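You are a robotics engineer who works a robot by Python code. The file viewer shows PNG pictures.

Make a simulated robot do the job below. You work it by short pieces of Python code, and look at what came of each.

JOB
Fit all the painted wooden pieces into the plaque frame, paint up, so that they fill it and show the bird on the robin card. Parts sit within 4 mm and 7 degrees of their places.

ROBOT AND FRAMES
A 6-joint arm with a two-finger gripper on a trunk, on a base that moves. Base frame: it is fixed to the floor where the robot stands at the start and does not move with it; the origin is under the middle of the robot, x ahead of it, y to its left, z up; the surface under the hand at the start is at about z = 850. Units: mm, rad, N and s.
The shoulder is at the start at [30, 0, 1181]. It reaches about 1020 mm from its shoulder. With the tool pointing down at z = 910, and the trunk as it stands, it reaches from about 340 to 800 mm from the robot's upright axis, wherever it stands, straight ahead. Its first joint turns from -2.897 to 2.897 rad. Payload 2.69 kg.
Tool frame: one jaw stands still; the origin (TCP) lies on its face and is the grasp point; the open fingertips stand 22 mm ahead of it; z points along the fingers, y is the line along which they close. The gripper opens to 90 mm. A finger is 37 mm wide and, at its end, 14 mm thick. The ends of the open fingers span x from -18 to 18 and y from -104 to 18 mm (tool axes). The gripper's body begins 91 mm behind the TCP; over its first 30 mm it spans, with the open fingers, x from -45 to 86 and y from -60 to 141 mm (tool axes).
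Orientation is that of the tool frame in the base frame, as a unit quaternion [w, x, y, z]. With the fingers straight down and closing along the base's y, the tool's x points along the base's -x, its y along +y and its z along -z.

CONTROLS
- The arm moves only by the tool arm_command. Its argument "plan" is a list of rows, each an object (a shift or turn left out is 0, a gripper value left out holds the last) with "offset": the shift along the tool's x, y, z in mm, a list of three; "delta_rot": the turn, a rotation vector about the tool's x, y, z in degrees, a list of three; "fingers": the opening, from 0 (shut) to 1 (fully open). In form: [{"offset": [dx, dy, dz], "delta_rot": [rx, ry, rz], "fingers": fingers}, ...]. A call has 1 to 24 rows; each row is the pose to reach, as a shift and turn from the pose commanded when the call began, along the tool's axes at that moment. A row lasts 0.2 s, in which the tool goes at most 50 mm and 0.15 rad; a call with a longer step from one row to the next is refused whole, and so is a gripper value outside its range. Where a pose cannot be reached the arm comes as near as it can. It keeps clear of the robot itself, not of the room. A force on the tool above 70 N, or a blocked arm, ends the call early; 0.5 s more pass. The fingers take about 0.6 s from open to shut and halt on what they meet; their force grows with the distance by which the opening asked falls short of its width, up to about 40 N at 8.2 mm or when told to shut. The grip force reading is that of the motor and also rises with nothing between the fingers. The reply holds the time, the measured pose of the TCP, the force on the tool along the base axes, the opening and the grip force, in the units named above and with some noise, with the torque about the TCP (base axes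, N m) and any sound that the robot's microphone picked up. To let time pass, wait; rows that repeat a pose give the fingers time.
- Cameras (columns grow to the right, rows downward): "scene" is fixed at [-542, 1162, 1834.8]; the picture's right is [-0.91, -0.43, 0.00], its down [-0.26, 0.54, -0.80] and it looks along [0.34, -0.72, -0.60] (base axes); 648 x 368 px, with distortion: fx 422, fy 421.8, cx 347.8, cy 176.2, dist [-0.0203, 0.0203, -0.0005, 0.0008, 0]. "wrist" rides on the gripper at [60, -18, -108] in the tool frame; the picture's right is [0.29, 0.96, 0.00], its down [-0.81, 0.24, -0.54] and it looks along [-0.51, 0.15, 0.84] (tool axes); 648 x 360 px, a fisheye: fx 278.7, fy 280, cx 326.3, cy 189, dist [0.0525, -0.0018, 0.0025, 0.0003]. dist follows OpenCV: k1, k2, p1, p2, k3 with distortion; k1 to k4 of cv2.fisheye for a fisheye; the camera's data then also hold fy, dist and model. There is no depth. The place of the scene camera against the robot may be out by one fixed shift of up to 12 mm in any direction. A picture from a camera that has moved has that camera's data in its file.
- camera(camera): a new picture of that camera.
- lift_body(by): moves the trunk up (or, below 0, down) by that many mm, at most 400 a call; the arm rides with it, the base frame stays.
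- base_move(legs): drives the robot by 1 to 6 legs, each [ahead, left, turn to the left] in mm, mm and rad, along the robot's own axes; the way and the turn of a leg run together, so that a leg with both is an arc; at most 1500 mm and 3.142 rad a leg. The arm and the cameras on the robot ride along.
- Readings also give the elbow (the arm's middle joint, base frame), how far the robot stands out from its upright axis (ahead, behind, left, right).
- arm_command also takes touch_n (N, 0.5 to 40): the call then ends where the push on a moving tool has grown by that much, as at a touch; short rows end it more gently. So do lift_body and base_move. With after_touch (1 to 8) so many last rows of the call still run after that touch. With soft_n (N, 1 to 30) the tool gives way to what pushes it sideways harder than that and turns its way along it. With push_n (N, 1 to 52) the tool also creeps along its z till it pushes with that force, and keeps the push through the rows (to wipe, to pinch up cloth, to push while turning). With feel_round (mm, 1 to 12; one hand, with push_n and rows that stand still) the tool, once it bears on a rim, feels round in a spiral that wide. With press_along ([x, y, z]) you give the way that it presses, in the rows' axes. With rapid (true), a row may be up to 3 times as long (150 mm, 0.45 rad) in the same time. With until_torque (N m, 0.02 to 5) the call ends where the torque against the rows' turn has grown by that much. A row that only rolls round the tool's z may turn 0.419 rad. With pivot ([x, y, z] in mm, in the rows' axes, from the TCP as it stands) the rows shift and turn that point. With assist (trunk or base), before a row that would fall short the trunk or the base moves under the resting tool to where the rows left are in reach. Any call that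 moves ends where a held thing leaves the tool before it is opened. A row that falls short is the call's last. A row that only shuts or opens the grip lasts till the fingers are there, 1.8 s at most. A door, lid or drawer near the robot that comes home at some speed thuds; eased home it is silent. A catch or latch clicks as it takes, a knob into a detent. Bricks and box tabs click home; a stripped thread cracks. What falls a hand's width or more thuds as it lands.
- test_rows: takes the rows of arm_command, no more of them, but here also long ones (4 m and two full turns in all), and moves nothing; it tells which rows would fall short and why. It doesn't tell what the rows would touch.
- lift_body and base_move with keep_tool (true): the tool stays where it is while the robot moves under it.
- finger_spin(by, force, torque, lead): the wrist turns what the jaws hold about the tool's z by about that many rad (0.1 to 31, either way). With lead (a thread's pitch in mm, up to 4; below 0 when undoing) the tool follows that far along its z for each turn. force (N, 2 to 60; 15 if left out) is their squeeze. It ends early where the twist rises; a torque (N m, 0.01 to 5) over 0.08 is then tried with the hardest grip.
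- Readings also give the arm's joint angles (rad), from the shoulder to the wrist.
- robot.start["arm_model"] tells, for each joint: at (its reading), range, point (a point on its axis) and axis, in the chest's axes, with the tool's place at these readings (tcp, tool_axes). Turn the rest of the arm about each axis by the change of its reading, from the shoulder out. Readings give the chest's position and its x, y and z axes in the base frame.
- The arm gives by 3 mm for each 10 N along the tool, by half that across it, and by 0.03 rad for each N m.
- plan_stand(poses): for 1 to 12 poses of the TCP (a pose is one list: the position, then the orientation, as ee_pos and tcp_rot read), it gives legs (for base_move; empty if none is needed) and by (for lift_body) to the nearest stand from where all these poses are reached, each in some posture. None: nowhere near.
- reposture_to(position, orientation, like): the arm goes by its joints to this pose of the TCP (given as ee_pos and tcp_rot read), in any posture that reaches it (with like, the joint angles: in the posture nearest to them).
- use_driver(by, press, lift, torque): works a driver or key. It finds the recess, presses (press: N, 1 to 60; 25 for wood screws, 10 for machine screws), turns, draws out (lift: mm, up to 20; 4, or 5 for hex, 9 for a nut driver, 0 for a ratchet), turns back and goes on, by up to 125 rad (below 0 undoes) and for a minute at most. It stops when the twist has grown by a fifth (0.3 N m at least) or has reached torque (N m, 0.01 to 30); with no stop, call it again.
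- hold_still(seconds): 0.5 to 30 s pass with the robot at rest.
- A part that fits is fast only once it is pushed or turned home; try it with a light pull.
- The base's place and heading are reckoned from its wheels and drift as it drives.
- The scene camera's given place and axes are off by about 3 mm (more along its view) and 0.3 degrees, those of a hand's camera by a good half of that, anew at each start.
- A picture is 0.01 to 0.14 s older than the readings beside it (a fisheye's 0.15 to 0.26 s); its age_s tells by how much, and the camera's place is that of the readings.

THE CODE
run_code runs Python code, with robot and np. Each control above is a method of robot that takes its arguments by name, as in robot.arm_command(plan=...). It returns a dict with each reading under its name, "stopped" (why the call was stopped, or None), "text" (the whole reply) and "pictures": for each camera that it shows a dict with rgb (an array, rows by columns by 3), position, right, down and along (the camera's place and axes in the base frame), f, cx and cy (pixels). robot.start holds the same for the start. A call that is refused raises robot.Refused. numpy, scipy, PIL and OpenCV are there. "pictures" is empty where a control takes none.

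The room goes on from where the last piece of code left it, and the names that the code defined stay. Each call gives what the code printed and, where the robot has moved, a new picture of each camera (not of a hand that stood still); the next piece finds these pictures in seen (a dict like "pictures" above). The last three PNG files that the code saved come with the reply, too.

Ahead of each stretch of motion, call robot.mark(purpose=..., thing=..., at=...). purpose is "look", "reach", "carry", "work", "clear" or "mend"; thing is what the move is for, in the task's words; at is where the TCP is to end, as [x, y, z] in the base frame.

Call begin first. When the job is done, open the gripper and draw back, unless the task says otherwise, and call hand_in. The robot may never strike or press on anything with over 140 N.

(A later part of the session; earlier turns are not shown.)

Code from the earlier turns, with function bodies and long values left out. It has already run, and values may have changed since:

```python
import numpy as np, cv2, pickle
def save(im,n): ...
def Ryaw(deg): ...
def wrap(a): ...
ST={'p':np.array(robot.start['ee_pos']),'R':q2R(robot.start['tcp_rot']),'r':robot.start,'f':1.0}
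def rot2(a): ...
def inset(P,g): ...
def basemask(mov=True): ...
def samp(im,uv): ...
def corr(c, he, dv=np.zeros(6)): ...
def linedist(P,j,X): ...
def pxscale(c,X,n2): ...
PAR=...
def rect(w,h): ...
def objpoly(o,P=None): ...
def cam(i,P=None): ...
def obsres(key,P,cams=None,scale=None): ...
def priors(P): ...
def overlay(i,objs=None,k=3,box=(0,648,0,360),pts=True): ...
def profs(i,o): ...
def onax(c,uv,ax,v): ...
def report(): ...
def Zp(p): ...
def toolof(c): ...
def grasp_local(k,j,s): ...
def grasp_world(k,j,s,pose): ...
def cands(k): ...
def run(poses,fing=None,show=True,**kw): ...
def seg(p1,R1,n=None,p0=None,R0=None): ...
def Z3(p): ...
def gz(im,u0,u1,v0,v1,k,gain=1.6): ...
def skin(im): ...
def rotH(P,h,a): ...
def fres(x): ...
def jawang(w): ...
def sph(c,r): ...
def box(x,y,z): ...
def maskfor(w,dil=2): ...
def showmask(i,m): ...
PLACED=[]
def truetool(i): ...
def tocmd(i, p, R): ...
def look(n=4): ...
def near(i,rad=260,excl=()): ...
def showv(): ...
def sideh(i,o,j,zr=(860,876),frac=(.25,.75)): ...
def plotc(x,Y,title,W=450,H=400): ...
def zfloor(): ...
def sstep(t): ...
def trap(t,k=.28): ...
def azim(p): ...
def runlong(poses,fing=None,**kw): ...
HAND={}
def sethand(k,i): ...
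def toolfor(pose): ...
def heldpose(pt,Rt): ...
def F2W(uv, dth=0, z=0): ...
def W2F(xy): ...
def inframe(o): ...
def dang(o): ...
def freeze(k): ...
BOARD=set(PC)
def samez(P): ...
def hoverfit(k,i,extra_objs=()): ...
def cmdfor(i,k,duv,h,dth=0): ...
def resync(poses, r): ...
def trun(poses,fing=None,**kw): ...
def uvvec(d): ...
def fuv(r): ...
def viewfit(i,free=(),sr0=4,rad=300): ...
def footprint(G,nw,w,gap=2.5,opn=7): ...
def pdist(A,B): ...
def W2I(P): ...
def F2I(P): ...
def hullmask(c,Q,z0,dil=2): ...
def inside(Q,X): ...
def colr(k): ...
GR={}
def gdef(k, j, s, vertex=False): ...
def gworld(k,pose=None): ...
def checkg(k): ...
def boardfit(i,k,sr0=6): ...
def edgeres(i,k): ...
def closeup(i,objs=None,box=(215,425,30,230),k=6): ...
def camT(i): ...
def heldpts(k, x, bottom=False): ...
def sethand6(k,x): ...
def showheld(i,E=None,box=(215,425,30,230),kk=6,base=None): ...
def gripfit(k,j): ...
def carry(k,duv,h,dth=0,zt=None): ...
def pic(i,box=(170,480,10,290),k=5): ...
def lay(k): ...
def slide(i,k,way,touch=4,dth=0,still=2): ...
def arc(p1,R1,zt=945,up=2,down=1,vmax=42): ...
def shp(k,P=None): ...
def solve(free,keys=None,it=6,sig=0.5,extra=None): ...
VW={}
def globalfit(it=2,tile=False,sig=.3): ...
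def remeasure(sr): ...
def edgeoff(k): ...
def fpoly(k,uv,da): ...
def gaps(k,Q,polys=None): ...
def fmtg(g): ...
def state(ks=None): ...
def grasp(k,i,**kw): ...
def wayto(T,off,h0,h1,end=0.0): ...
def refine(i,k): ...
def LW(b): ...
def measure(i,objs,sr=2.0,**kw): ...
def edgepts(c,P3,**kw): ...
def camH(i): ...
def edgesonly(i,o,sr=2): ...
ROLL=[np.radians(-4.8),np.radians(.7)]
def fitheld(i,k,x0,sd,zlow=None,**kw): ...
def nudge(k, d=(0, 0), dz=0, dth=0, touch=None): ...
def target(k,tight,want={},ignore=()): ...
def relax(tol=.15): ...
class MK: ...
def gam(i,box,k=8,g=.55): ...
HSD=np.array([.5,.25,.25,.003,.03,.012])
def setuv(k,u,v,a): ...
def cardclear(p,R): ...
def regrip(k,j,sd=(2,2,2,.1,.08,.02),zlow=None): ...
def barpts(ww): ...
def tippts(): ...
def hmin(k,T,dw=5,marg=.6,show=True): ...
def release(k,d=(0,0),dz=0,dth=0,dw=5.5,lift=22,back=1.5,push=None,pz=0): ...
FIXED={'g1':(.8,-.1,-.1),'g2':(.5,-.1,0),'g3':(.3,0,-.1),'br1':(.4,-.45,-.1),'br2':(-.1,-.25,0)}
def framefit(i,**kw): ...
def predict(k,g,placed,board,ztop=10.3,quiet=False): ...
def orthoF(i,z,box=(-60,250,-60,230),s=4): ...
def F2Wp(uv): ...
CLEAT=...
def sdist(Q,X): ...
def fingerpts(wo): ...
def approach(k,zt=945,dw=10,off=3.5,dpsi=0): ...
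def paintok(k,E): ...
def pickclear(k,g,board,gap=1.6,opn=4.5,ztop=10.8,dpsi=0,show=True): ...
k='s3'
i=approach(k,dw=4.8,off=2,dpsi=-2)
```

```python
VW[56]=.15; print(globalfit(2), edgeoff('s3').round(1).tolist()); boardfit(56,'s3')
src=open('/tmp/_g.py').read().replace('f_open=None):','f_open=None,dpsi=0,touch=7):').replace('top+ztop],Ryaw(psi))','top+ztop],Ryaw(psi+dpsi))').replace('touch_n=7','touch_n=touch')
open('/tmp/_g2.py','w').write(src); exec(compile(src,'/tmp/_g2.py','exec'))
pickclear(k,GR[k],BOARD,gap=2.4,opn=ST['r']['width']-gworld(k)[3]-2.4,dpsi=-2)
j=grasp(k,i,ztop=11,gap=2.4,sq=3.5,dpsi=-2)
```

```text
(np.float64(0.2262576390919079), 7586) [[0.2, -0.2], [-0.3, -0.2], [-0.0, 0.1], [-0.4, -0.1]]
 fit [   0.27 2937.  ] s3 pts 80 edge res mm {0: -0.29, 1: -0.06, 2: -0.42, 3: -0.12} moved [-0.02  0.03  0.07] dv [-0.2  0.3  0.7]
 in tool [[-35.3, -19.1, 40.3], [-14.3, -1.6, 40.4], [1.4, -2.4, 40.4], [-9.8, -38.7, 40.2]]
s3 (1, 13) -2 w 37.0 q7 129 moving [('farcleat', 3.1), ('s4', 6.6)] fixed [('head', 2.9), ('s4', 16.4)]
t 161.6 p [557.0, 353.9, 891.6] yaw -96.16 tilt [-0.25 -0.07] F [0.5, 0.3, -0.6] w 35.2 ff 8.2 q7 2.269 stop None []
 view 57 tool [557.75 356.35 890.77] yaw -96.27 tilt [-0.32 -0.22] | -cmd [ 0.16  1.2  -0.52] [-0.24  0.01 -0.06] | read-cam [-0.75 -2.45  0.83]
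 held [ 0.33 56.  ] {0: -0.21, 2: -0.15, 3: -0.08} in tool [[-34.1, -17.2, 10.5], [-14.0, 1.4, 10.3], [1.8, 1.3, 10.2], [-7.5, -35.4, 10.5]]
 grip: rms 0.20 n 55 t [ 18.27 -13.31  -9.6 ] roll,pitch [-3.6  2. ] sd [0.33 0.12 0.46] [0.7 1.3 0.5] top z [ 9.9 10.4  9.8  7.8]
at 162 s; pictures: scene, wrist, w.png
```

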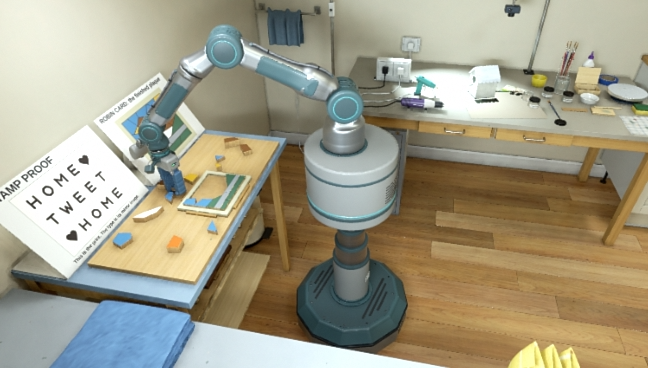

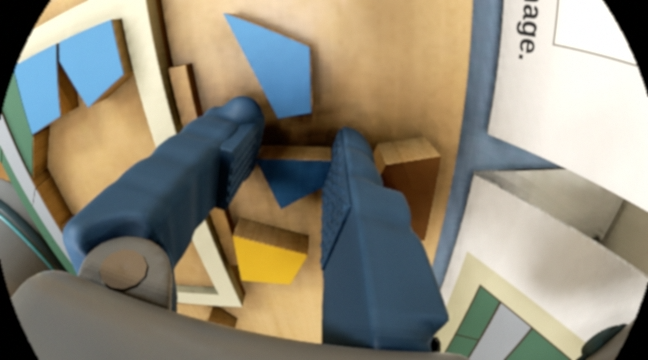

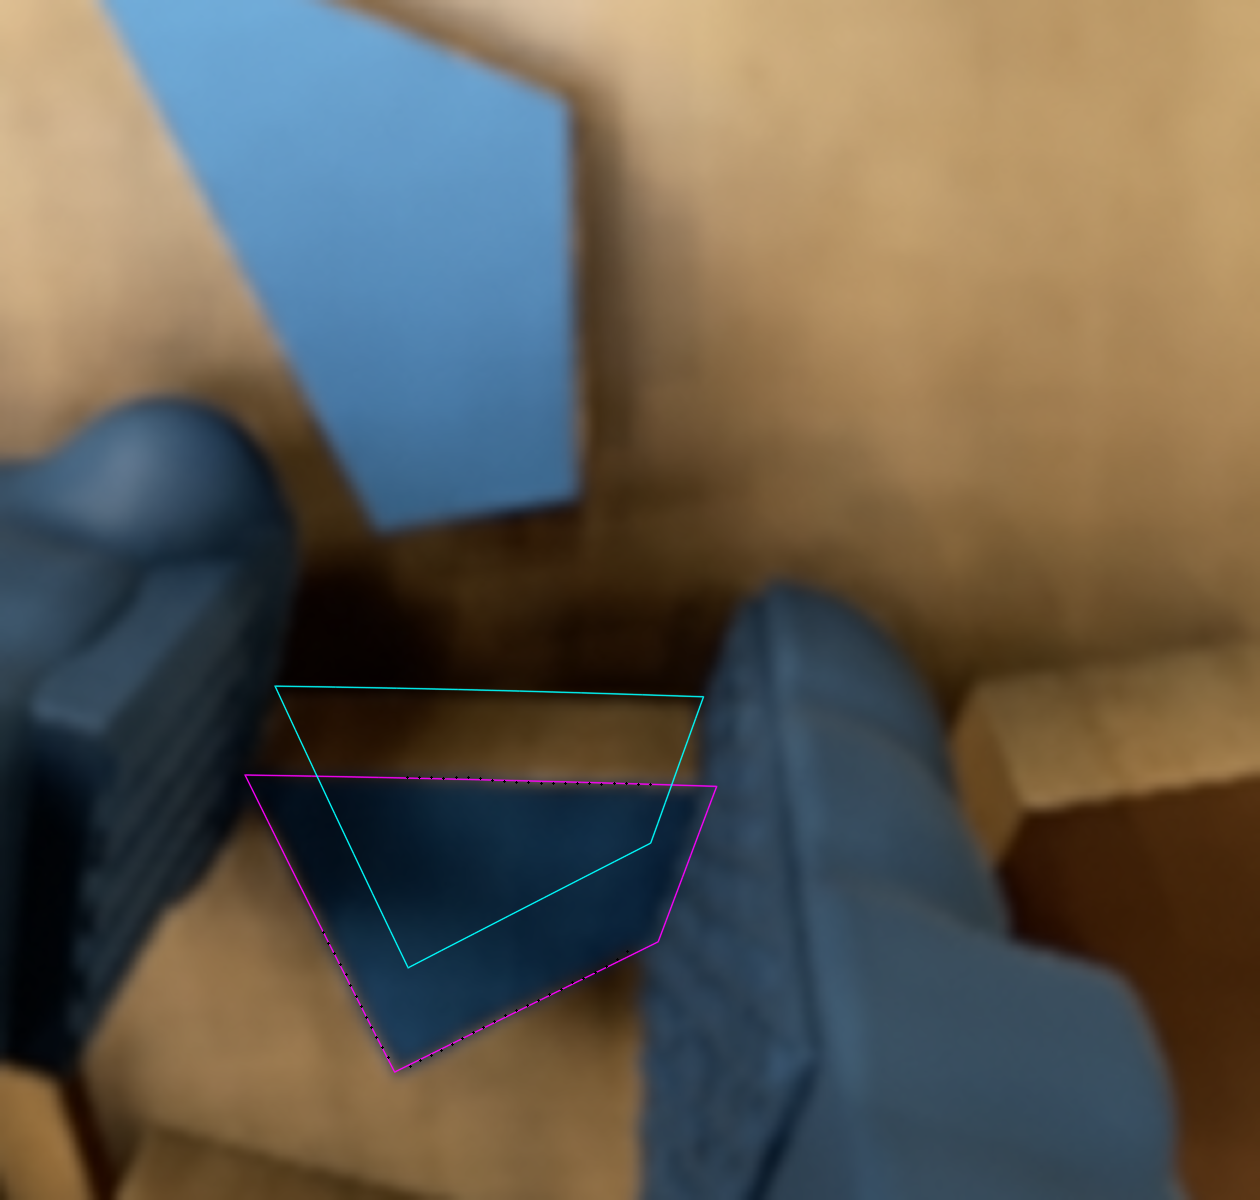

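```python
ROLL[:]=[np.radians(-1.5),np.radians(1.2)]
HAND['x'][5]=0; regrip(k,j,sd=(2,2,2,.1,.08,.012))
T=target(k,[2,3],{2:.8,3:.2}); off=np.array([3.5,-2.5])
HSD0=HSD.copy(); HSD=np.array([1,.6,.5,.02,.03,.015])
i=carry(k,T[:2]+off,20,T[2]); pic(i); HSD=HSD0.copy()
T=target(k,[2,3],{2:.8,3:.2}); hm=hmin(k,T,marg=.4)
```

```text
grip: rms 0.20 n 55 t [ 18.73 -13.48 -10.21] yaw,roll,pitch [104.1  -1.4   1.4] top z [10.5 10.5 10.1  9.4]
 target s3 [0.37 1.5  0.21] 2-wall:0.8/0.8 3-s2:0.2/0.2
t 167.0 p [458.7, 346.5, 918.9] yaw 180.00 tilt [0. 0.] F [0.4, -0.2, -0.1] w 35.2 ff 7.9 q7 -2.461 stop None []
 view 58 tool [460.19 347.03 917.38] yaw 179.97 tilt [ 0.14 -0.07] | -cmd [ 0.53 -0.76 -0.14] [-0.07 -0.14 -0.24] | read-cam [-1.49 -0.53  1.52]
 frame fit [  0.44 499.  ] dv [ 0.4 -0.9 -0.3] [ 0.05 -0.05  0.1 ]
  g1 [ 0.8 -0.1] -0.1°(20); g3 [ 0.3 -0. ] -0.1°(4); g2 [ 0.5 -0.1] 0.0°(5); br1 [ 0.4 -0.5] -0.1°(81); br2 [-0.1 -0.3] 0.0°(14); g4 [ 0.4 -0.4] -0.2°(54); g5 [0.9 1.2] 0.1°(42); s1 [ 0. -0.] -0.2°(80); s2 [0.1 2.5] -0.1°(12)
  held s3 rms 0.19 n 61 slip [ 0.17 -0.23  0.07] roll,pitch [-1.5  0.3] | underside uv [ 5.36 -0.66] ang 0.56 above floor 19.4
  gaps 2-wall:2.8/3.1 3-s2:4.0/4.1
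 target s3 [0.37 1.5  0.22] 2-wall:0.8/0.8 3-s2:0.2/0.2
 hmin moving 10.8 (s2) fixed 7.1 (rim)
at 167 s; pictures: scene, wrist, w.png
```

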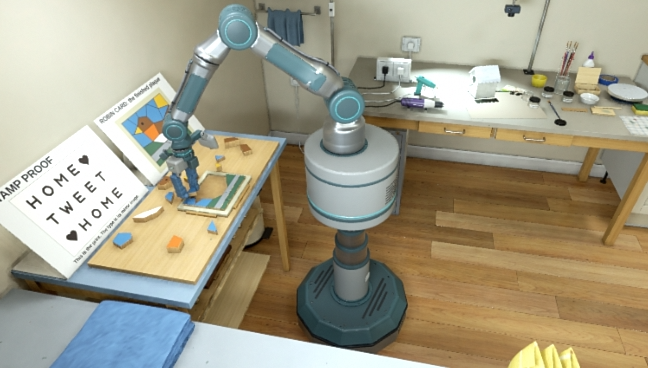

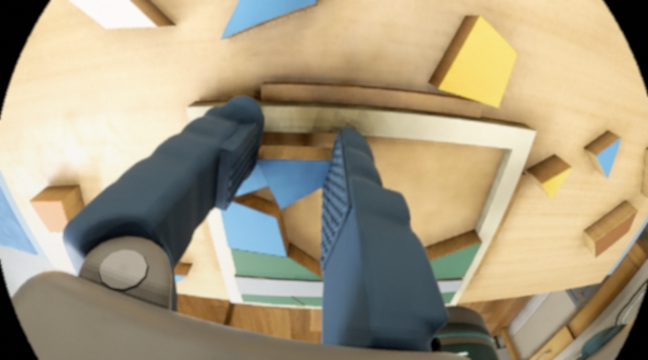

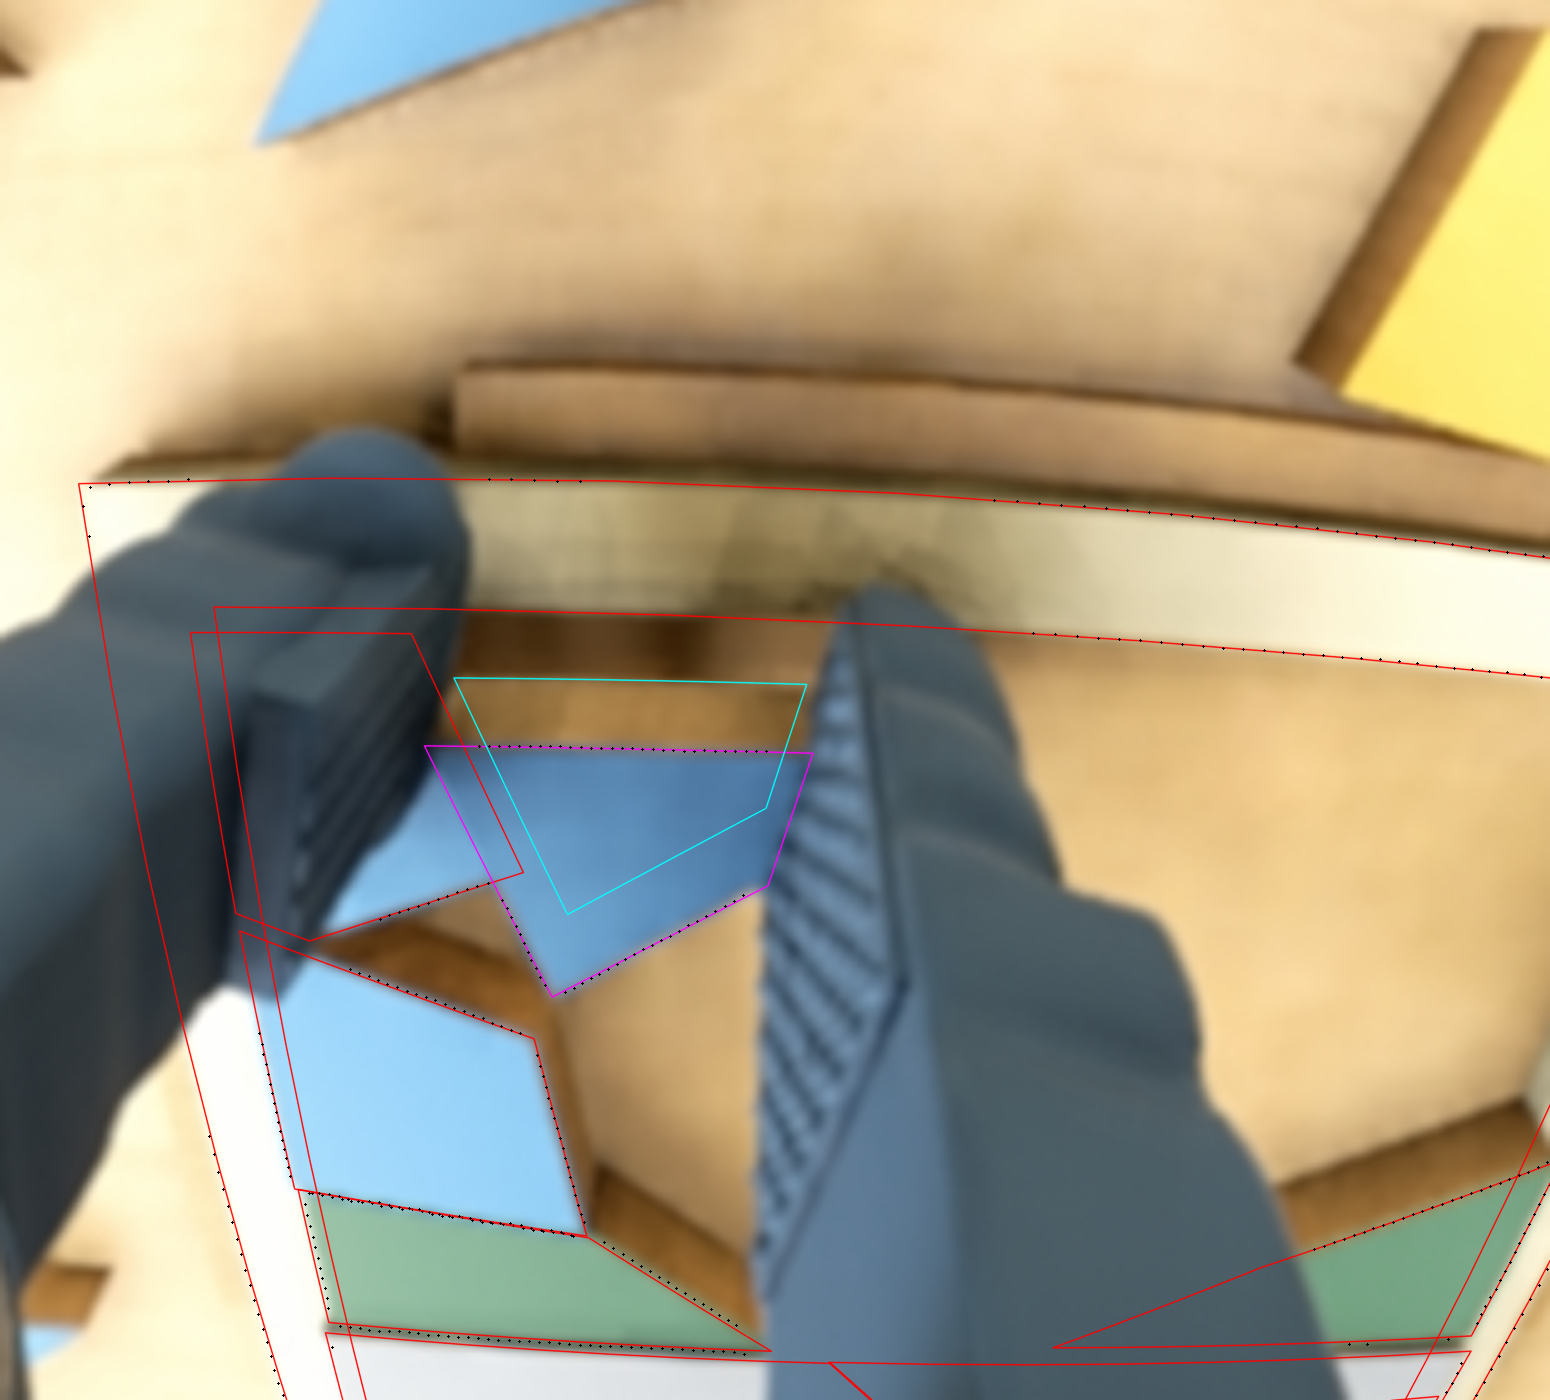

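```python
T2=T+[-.2,-.1,0]
i=slide(i,k,wayto(T2,[3.5,-1.8],19.4,hm+.2,0),still=1); pic(i)
```

```text
t 168.9 p [460.0, 351.8, 908.7] yaw 179.89 tilt [-0.11 -0.11] F [0.0, 0.7, 0.1] w 35.2 ff 7.4 q7 -2.454 stop None []
  F uvz [-0.68  0.17  0.1 ] T [0.01, 0.0, 0.0]
 view 59 tool [462.07 352.05 908.95] yaw 179.90 tilt [0.04 0.06] | -cmd [ 1.73 -1.15 -0.54] [ 0.05 -0.23  0.03] | read-cam [-2.07 -0.25 -0.25]
 frame fit [  0.46 516.  ] dv [ 0.1  0.5 -0.9] [-0.14 -0.08  0.03]
  g1 [ 0.8 -0.1] -0.1°(31); g3 [ 0.3 -0. ] -0.1°(6); br1 [ 0.4 -0.5] -0.1°(81); br2 [-0.1 -0.3] 0.0°(13); g4 [ 0.4 -0.4] -0.2°(51); g5 [0.8 1.4] 0.1°(45); s1 [ 0. -0.] -0.2°(92); s2 [0.2 2.3] -0.1°(18)
  held s3 rms 0.17 n 53 slip [ 0.05  0.03 -0.07] roll,pitch [-1.4 -0.1] | underside uv [-0.18  2.17] ang 0.43 above floor 10.3
  gaps 2-wall:0.0/0.2 3-s2:-0.1/-0.1
at 169 s; pictures: scene, wrist, w.png
```

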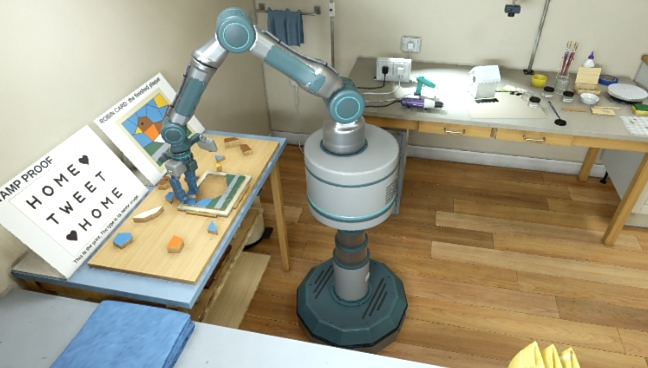

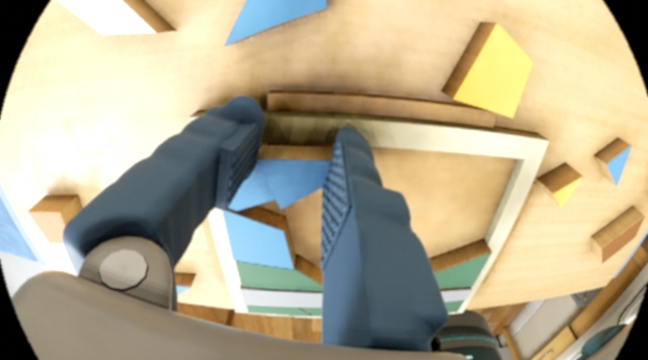

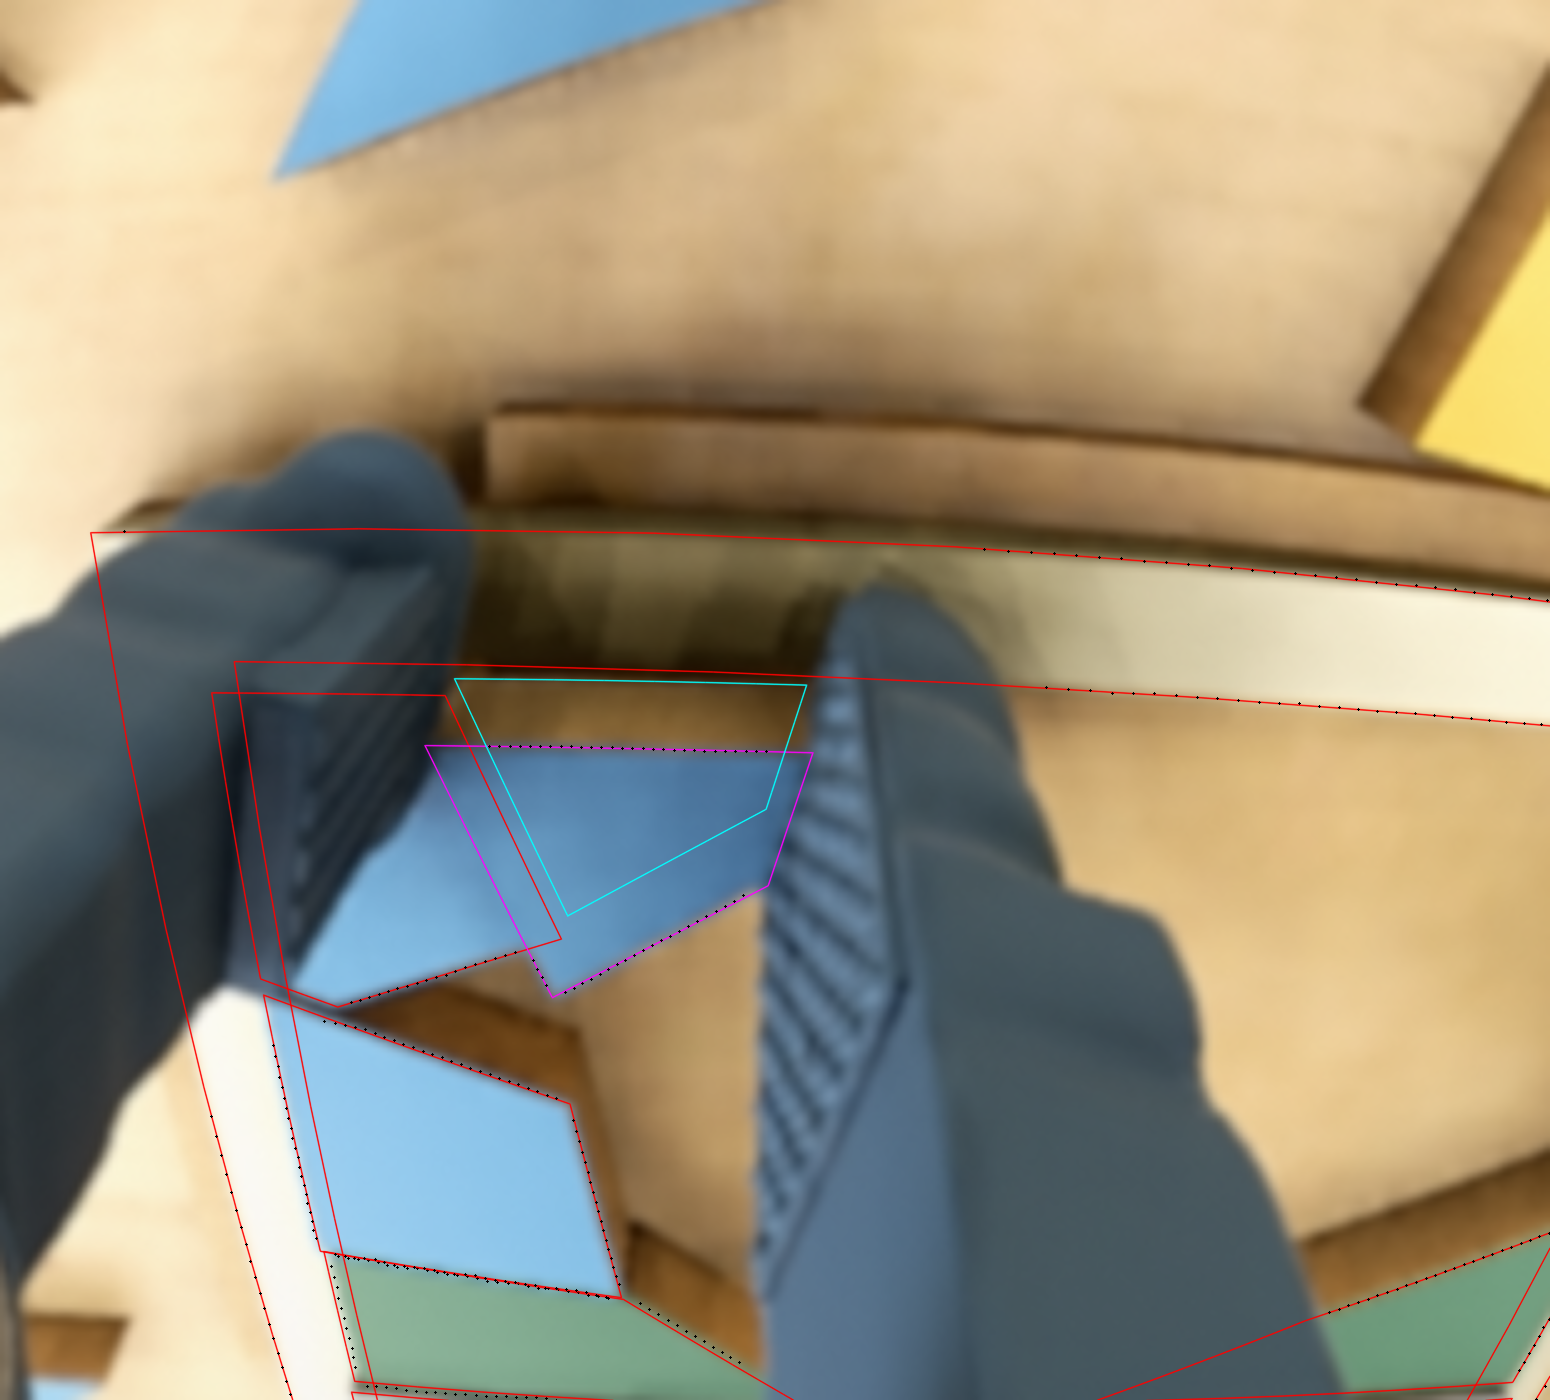

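```python
i=release(k,(.7,-1.5),push=(-1.6,1.9)); pic(i); state(['s2','s3'])
```

```text
t 170.6 p [458.6, 353.3, 907.4] yaw 179.89 tilt [-0.11 -0.11] F [1.0, -0.2, -0.4] w 40.0 ff 0.1 q7 -2.45 stop None []
  F uvz [ 0.44  0.92 -0.4 ]
t 171.9 p [460.9, 352.1, 930.9] yaw 179.89 tilt [-0.11 -0.11] F [0.2, -0.9, -0.7] w 40.0 ff 0.0 q7 -2.456 stop None []
 view 60 tool [461.94 352.05 930.56] yaw -179.95 tilt [-0.   -0.17] | -cmd [ 1.44 -0.62 -0.93] [-0.18 -0.19  0.18] | read-cam [-1.04  0.05  0.34]
 frame fit [  0.39 587.  ] dv [ 1.2 -1.3 -0.8] [ 0.11  0.02 -0.19]
  g1 [ 0.8 -0.1] -0.1°(30); g3 [ 0.3 -0. ] -0.1°(7); br1 [ 0.4 -0.5] -0.1°(76); br2 [-0.1 -0.3] 0.0°(15); g4 [ 0.4 -0.4] -0.2°(48); g5 [1.  1.3] 0.1°(43); s1 [ 0. -0.] -0.2°(88); s2 [0.4 2.4] -0.0°(25); s3 [-1.2  2.8] 0.4°(58)
 frame fit [  0.39 589.  ] dv [ 1.3 -1.1 -0.9] [ 0.05  0.05 -0.19]
  g1 [ 0.8 -0.1] -0.1°(30); g3 [ 0.3 -0. ] -0.1°(7); br1 [ 0.4 -0.5] -0.1°(76); br2 [-0.1 -0.3] 0.0°(16); g4 [ 0.4 -0.4] -0.2°(48); g5 [1.  1.2] 0.1°(43); s1 [ 0. -0.] -0.2°(88); s2 [0.5 2.5] -0.0°(26); s3 [-1.4  2.9] 0.3°(58)
   s2 [0.5 2.5] -0.0° 0-s1:2.5/2.5 2-s3:-1.4/-1.4 3-wall:-0.2/-0.0 4-wall:0.6/0.5
   s3 [-1.4  2.9] 0.3° 2-wall:-0.6/-0.5 3-s2:-1.4/-1.4
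at 172 s; pictures: scene, wrist, w.png
```

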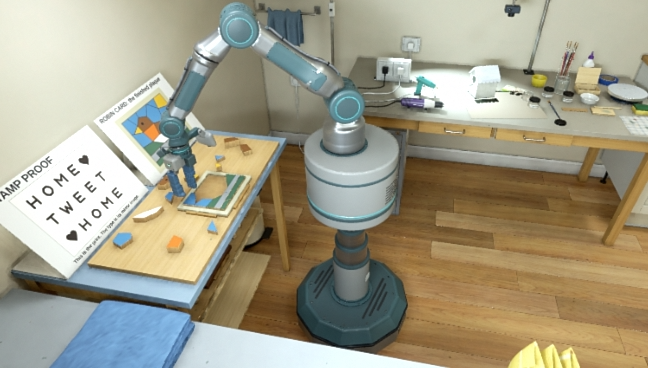

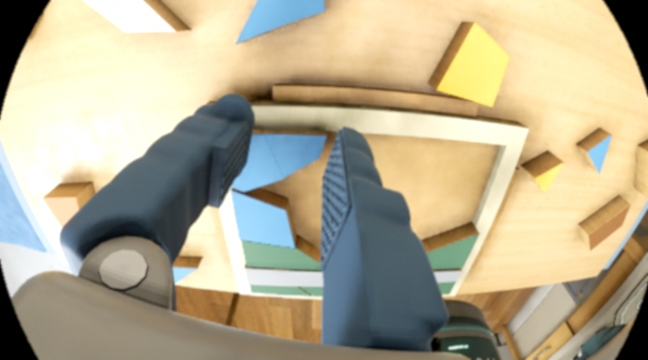

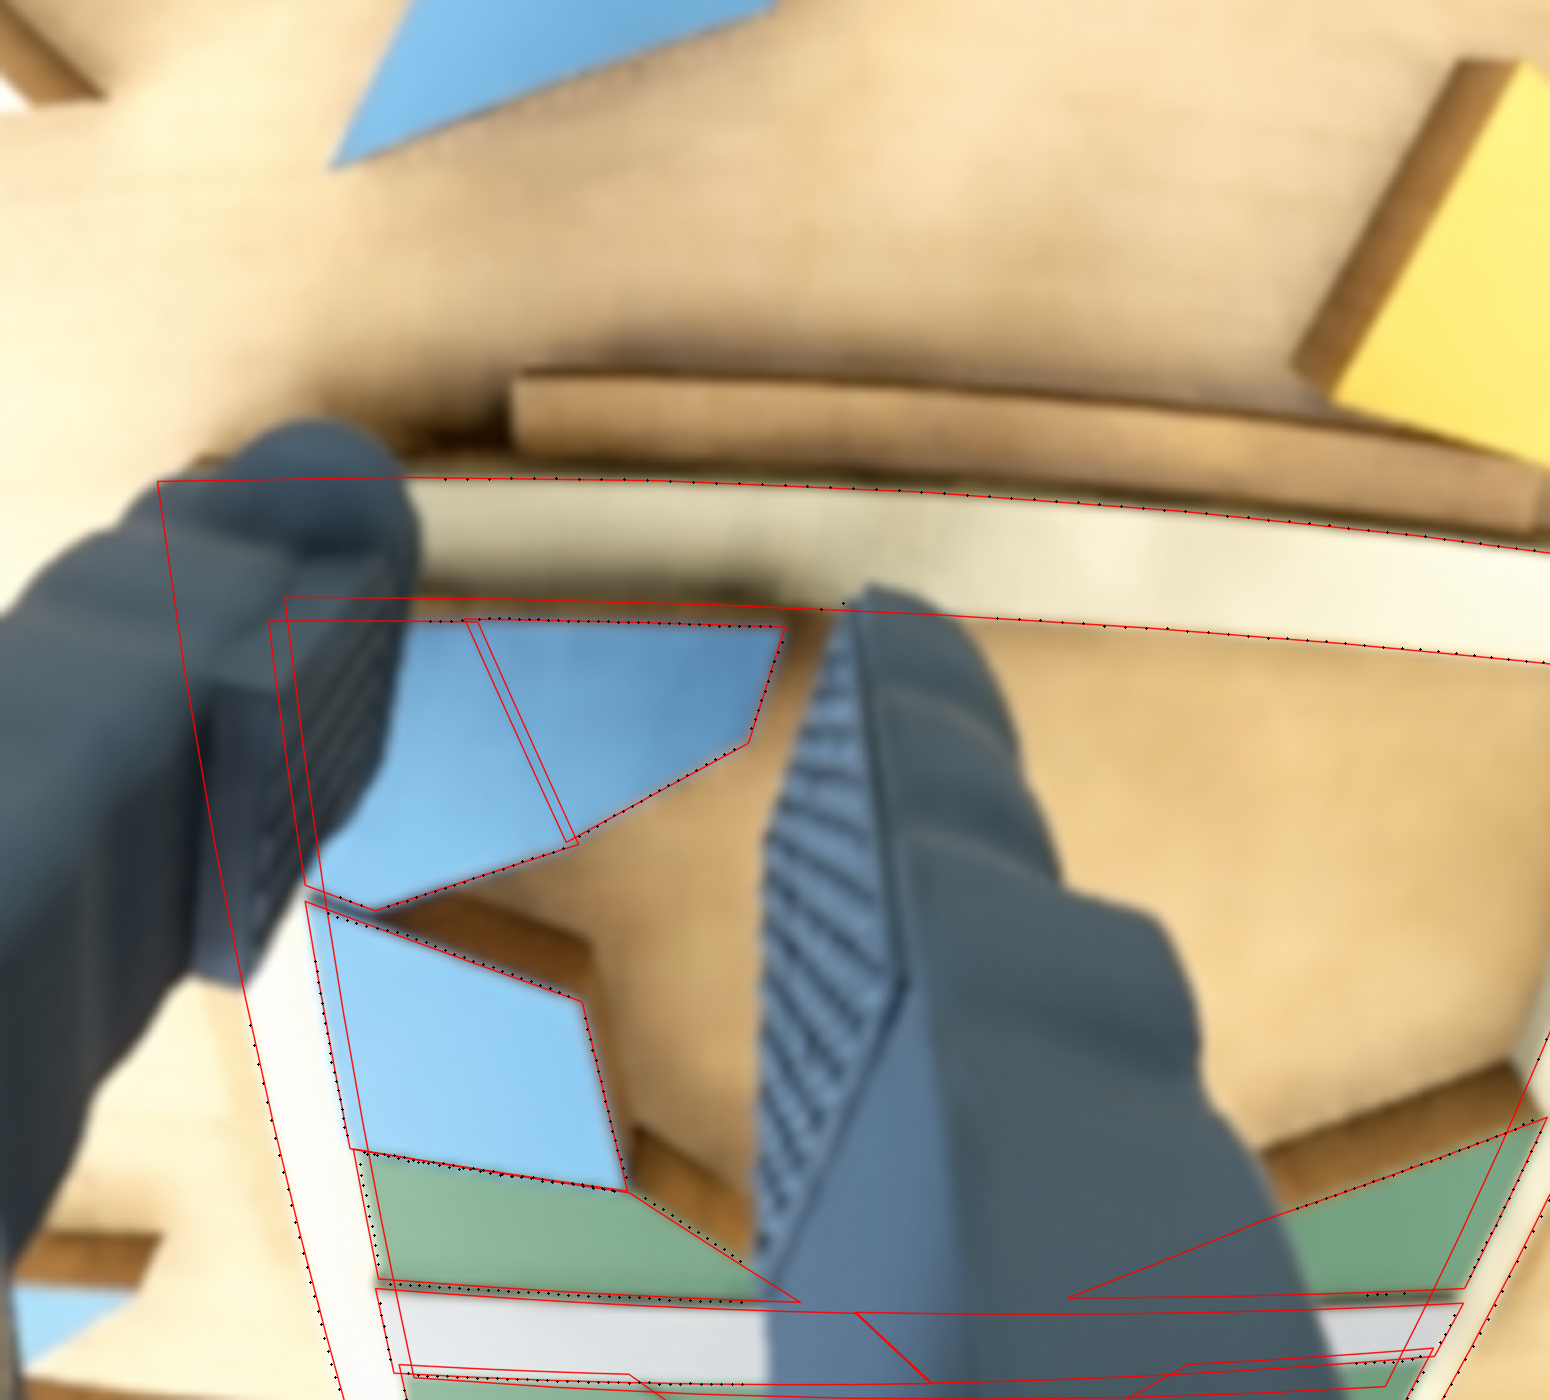

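```python
FIXED['s2']=(.1,2.4,-.1); setuv('s2',*FIXED['s2']); setuv('s3',-1.3,2.6,.3)
k='s4'; GR[k]=(2,31,True)
i=approach(k,dw=8,off=3.5); refine(i,k); save(overlay(i),'w.png')
pickclear(k,GR[k],BOARD,gap=2.5,opn=ST['r']['width']-gworld(k)[3]-2.5)
```

```text
t 177.0 p [542.1, 408.6, 917.3] yaw -56.05 tilt [0. 0.] F [0.3, 0.7, -0.7] w 34.0 ff 0.0 q7 1.653 stop None []
 view 61 tool [542.12 408.37 916.63] yaw -56.02 tilt [ 0.11 -0.05] | -cmd [ 0.03 -0.39  0.03] [-0.05 -0.11 -0.18] | read-cam [-0.02  0.23  0.67]
 fit [   0.29 2523.  ] s4 pts 103 edge res mm {0: 0.02, 1: -0.13, 2: -0.15, 3: -0.03} moved [ 0.03 -0.06 -0.01] dv [-1.2  0.3  0.5]
 in tool [[-26.7, -13.7, 36.1], [0.1, -2.4, 36.2], [30.0, -28.7, 36.1], [-22.6, -28.5, 36.1]]
 global [   0.23 7876.  ] fd [189.89 152.   220.56 182.95] s4 {0: -0.02, 1: -0.04, 2: -0.02, 3: -0.03} top 15.8 edge off [[-0.2, -0.1], [0.0, 0.0], [-0.0, -0.4], [-0.1, 0.2]]
s4 (2, 31, True) 0 w 26.1 q7 93 moving [('farcleat', 8.0), ('rim', 16.9)] fixed [('belly', 40.1), ('head', 40.2)]
at 177 s; pictures: scene, wrist, w.png
```

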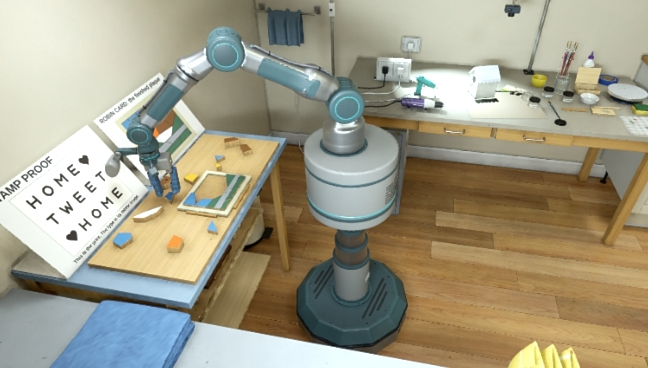

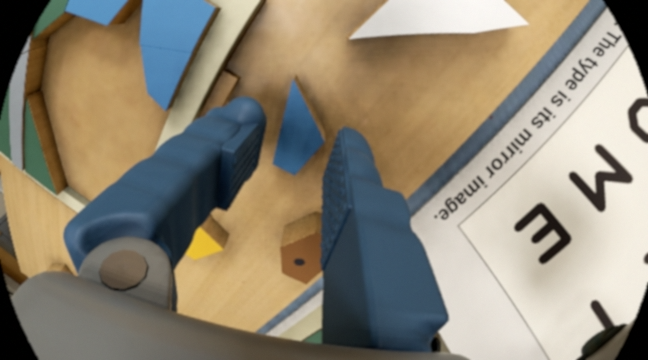

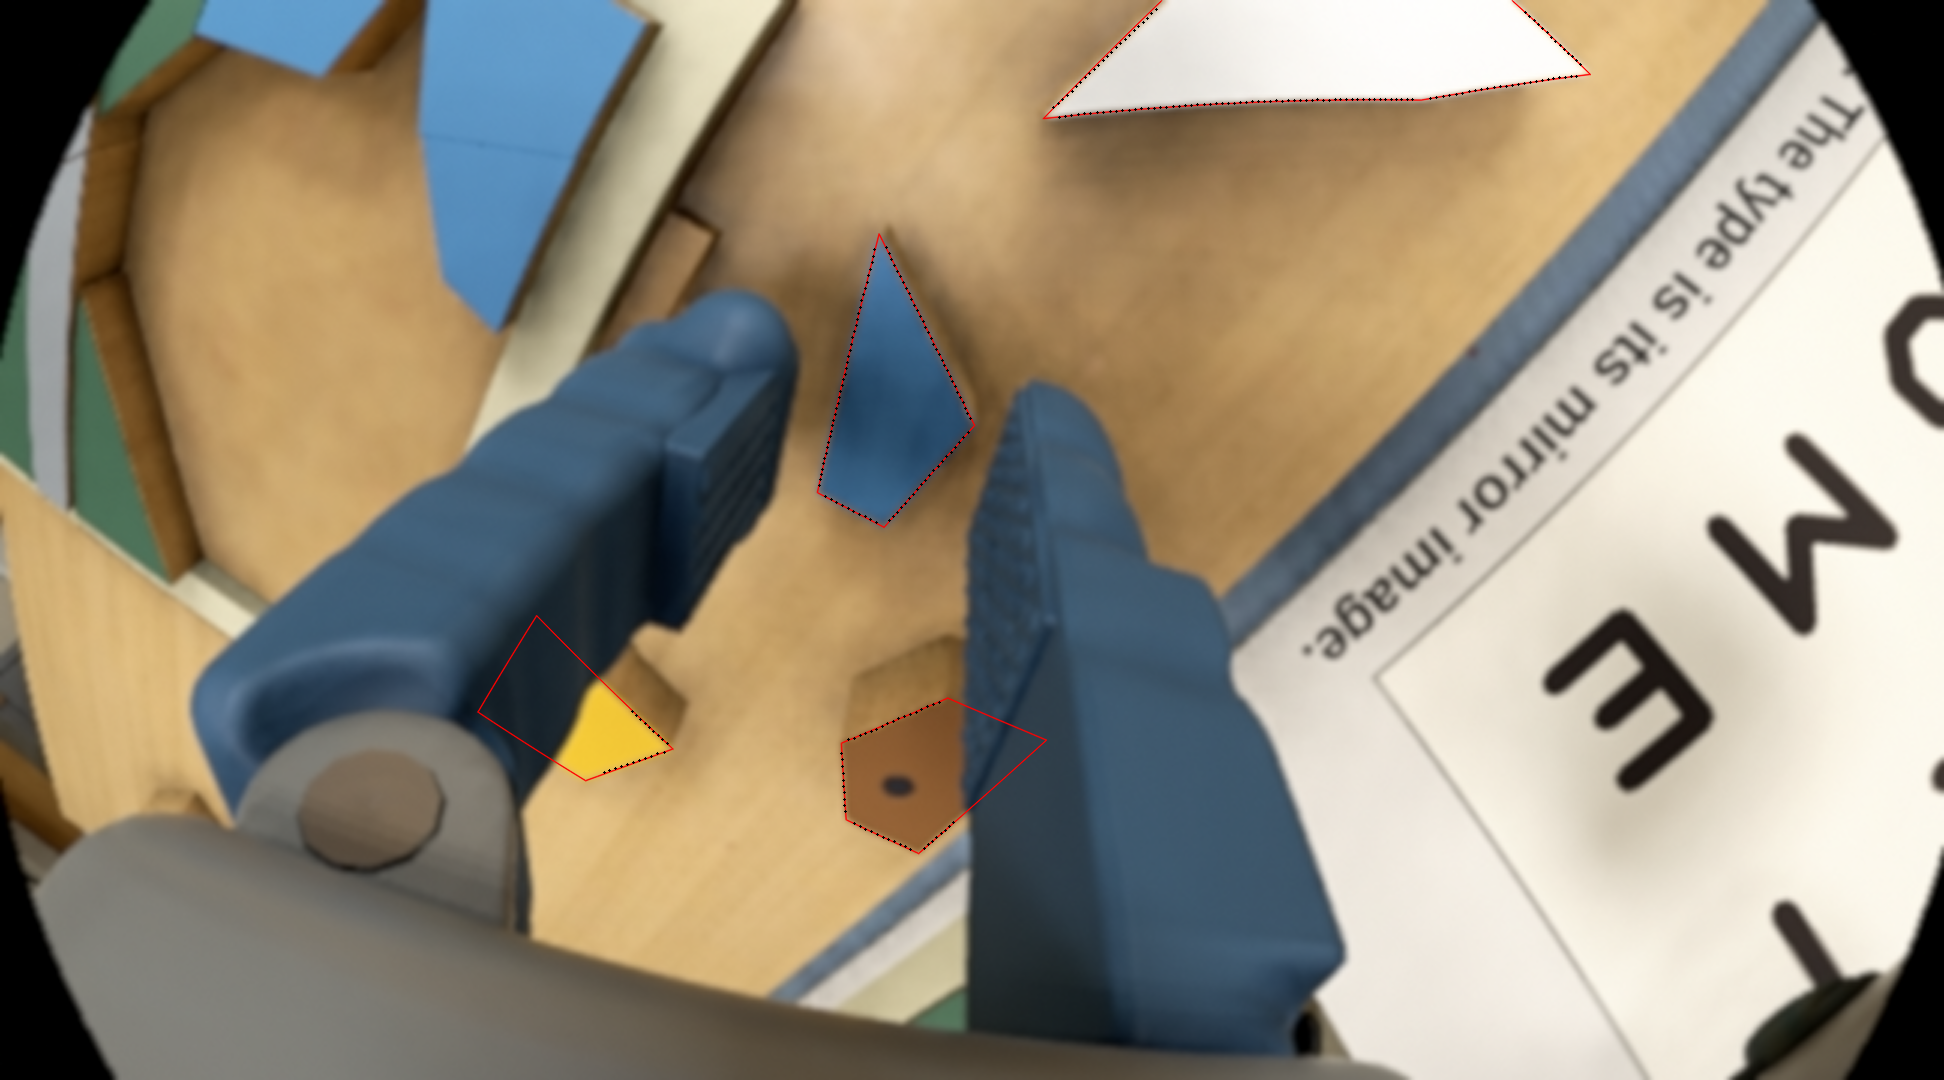

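```python
j=grasp(k,i,ztop=11,gap=2.5,sq=4)
```

```text
t 179.4 p [542.2, 406.9, 891.1] yaw -55.44 tilt [-0.11 -0.2 ] F [0.4, -0.9, -0.1] w 24.8 ff 11.7 q7 1.644 stop None []
 view 62 tool [541.16 408.33 892.05] yaw -55.46 tilt [-0.11 -0.2 ] | -cmd [-1.56  0.33  0.52] [-0.18  0.02  0.09] | read-cam [ 1.04 -1.43 -0.95]
 held [ 0.19 69.  ] {0: 0.0, 1: 0.02, 2: 0.11, 3: 0.09} in tool [[-26.5, -10.2, 9.8], [0.0, 0.9, 9.8], [29.9, -25.4, 9.9], [-22.6, -24.9, 9.8]]
 grip: rms 0.18 n 73 t [ 8.12 -9.87 -9.58] roll,pitch [-0.7 -0.1] sd [0.15 0.05 0.3 ] [0.1 0.8 0.6] top z [9.5 9.7 9.5 9.4]
at 179 s; pictures: scene, wrist, w.png
```

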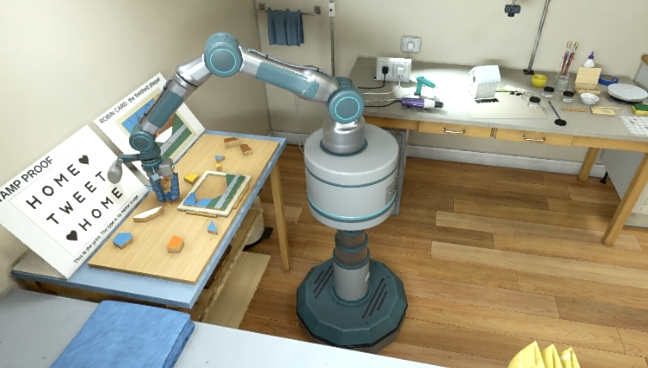

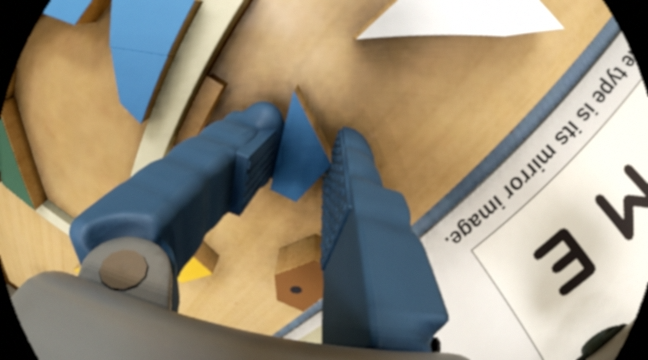

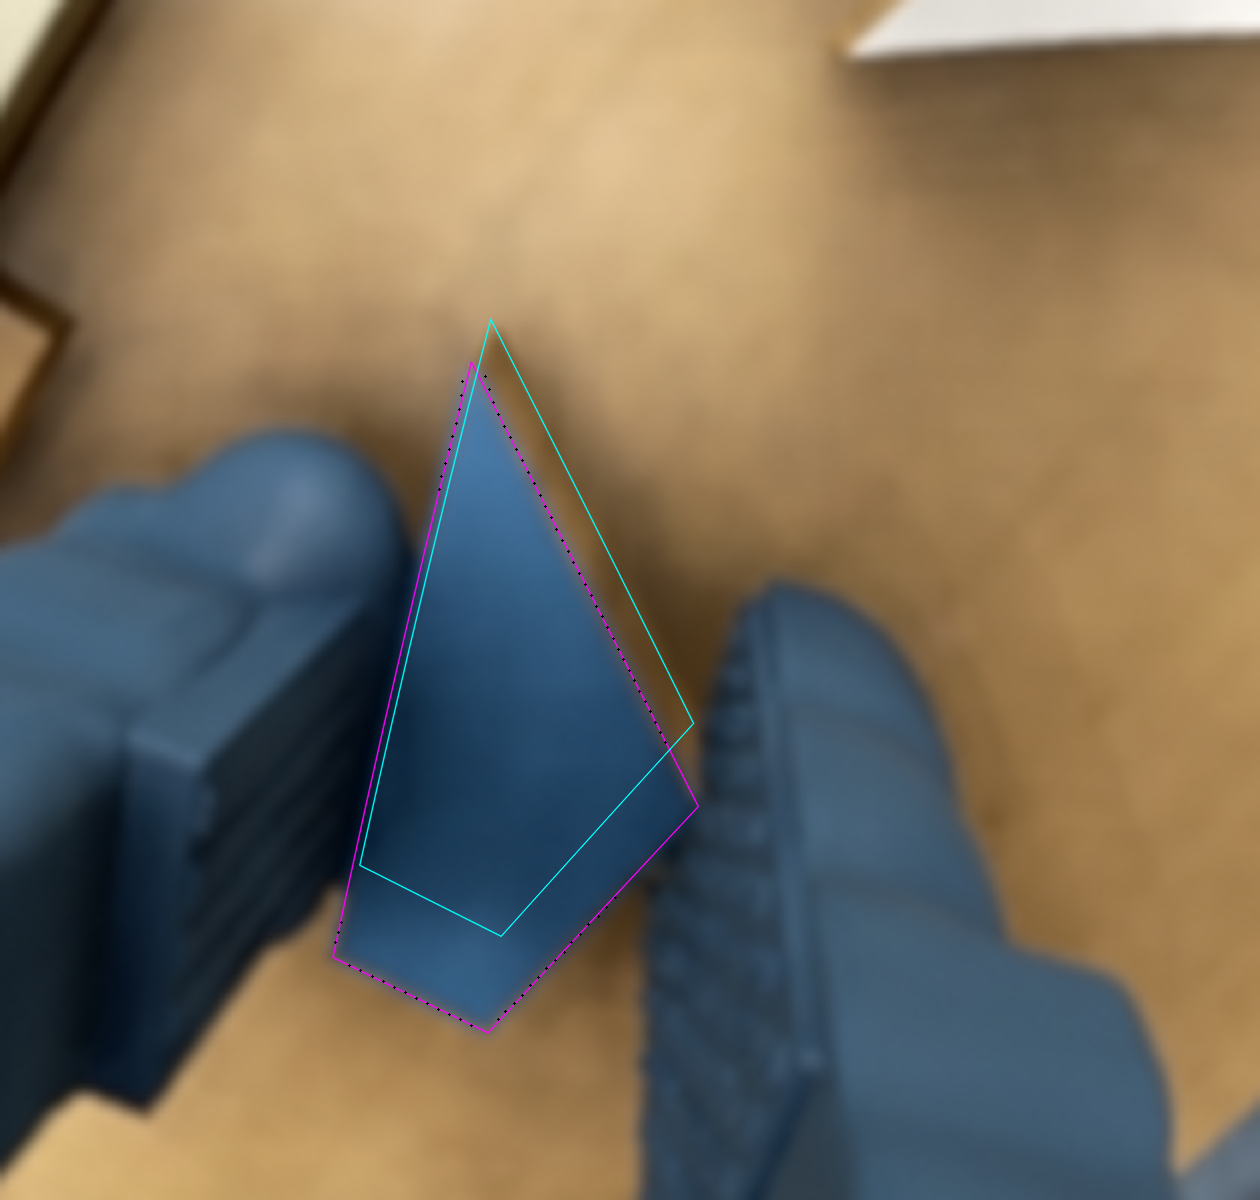

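```python
T=target(k,[2,3],{2:0,3:0}); off=np.array([3.5,-3])
i=carry(k,T[:2]+off,19,T[2]); pic(i)
T=target(k,[2,3],{2:0,3:0}); hm=hmin(k,T,marg=.5); hmin(k,T+[*off,0])
```

```text
target s4 [-1.54  2.62 -0.28] 2-wall:-0.0/0.1 3-s3:0.2/-0.0
t 184.2 p [442.0, 320.0, 915.4] yaw 103.32 tilt [ 0.25 -0.05] F [0.4, -0.3, 0.6] w 24.8 ff 11.9 q7 -1.138 stop None []
 view 63 tool [443.31 318.6  914.77] yaw 103.37 tilt [-0.03 -0.17] | -cmd [ 0.45 -1.68 -1.02] [-0.17  0.03 -0.33] | read-cam [-1.31  1.4   0.63]
 frame fit [  0.37 728.  ] dv [-0.3 -0.4  0.9] [ 0.1  -0.01 -0.1 ]
  g1 [ 0.8 -0.1] -0.1°(28); g3 [0.3 0. ] -0.1°(61); g2 [ 0.5 -0.1] 0.0°(41); br1 [ 0.4 -0.4] -0.1°(68); br2 [-0.1 -0.2] 0.0°(173); g4 [ 0.4 -0.3] -0.2°(15); g5 [1.  1.1] -0.0°(98); s1 [0. 0.] -0.2°(8); s2 [0.1 2.4] -0.1°(52); s3 [-1.5  2.6] 0.3°(24)
  held s4 rms 0.18 n 54 slip [-0.05 -0.01  0.14] roll,pitch [-1.  -0.6] | underside uv [ 3.8  -0.45] ang -0.63 above floor 18.9
  gaps 2-wall:3.3/3.0 3-s3:6.4/6.1
 target s4 [-1.73  2.62 -0.28] 2-wall:-0.0/0.1 3-s3:0.2/-0.0
 hmin moving 3.1 (rim) fixed 0.1 (floor)
 hmin moving 3.1 (rim) fixed 0.1 (floor)
at 184 s; pictures: scene, wrist, w.png
```

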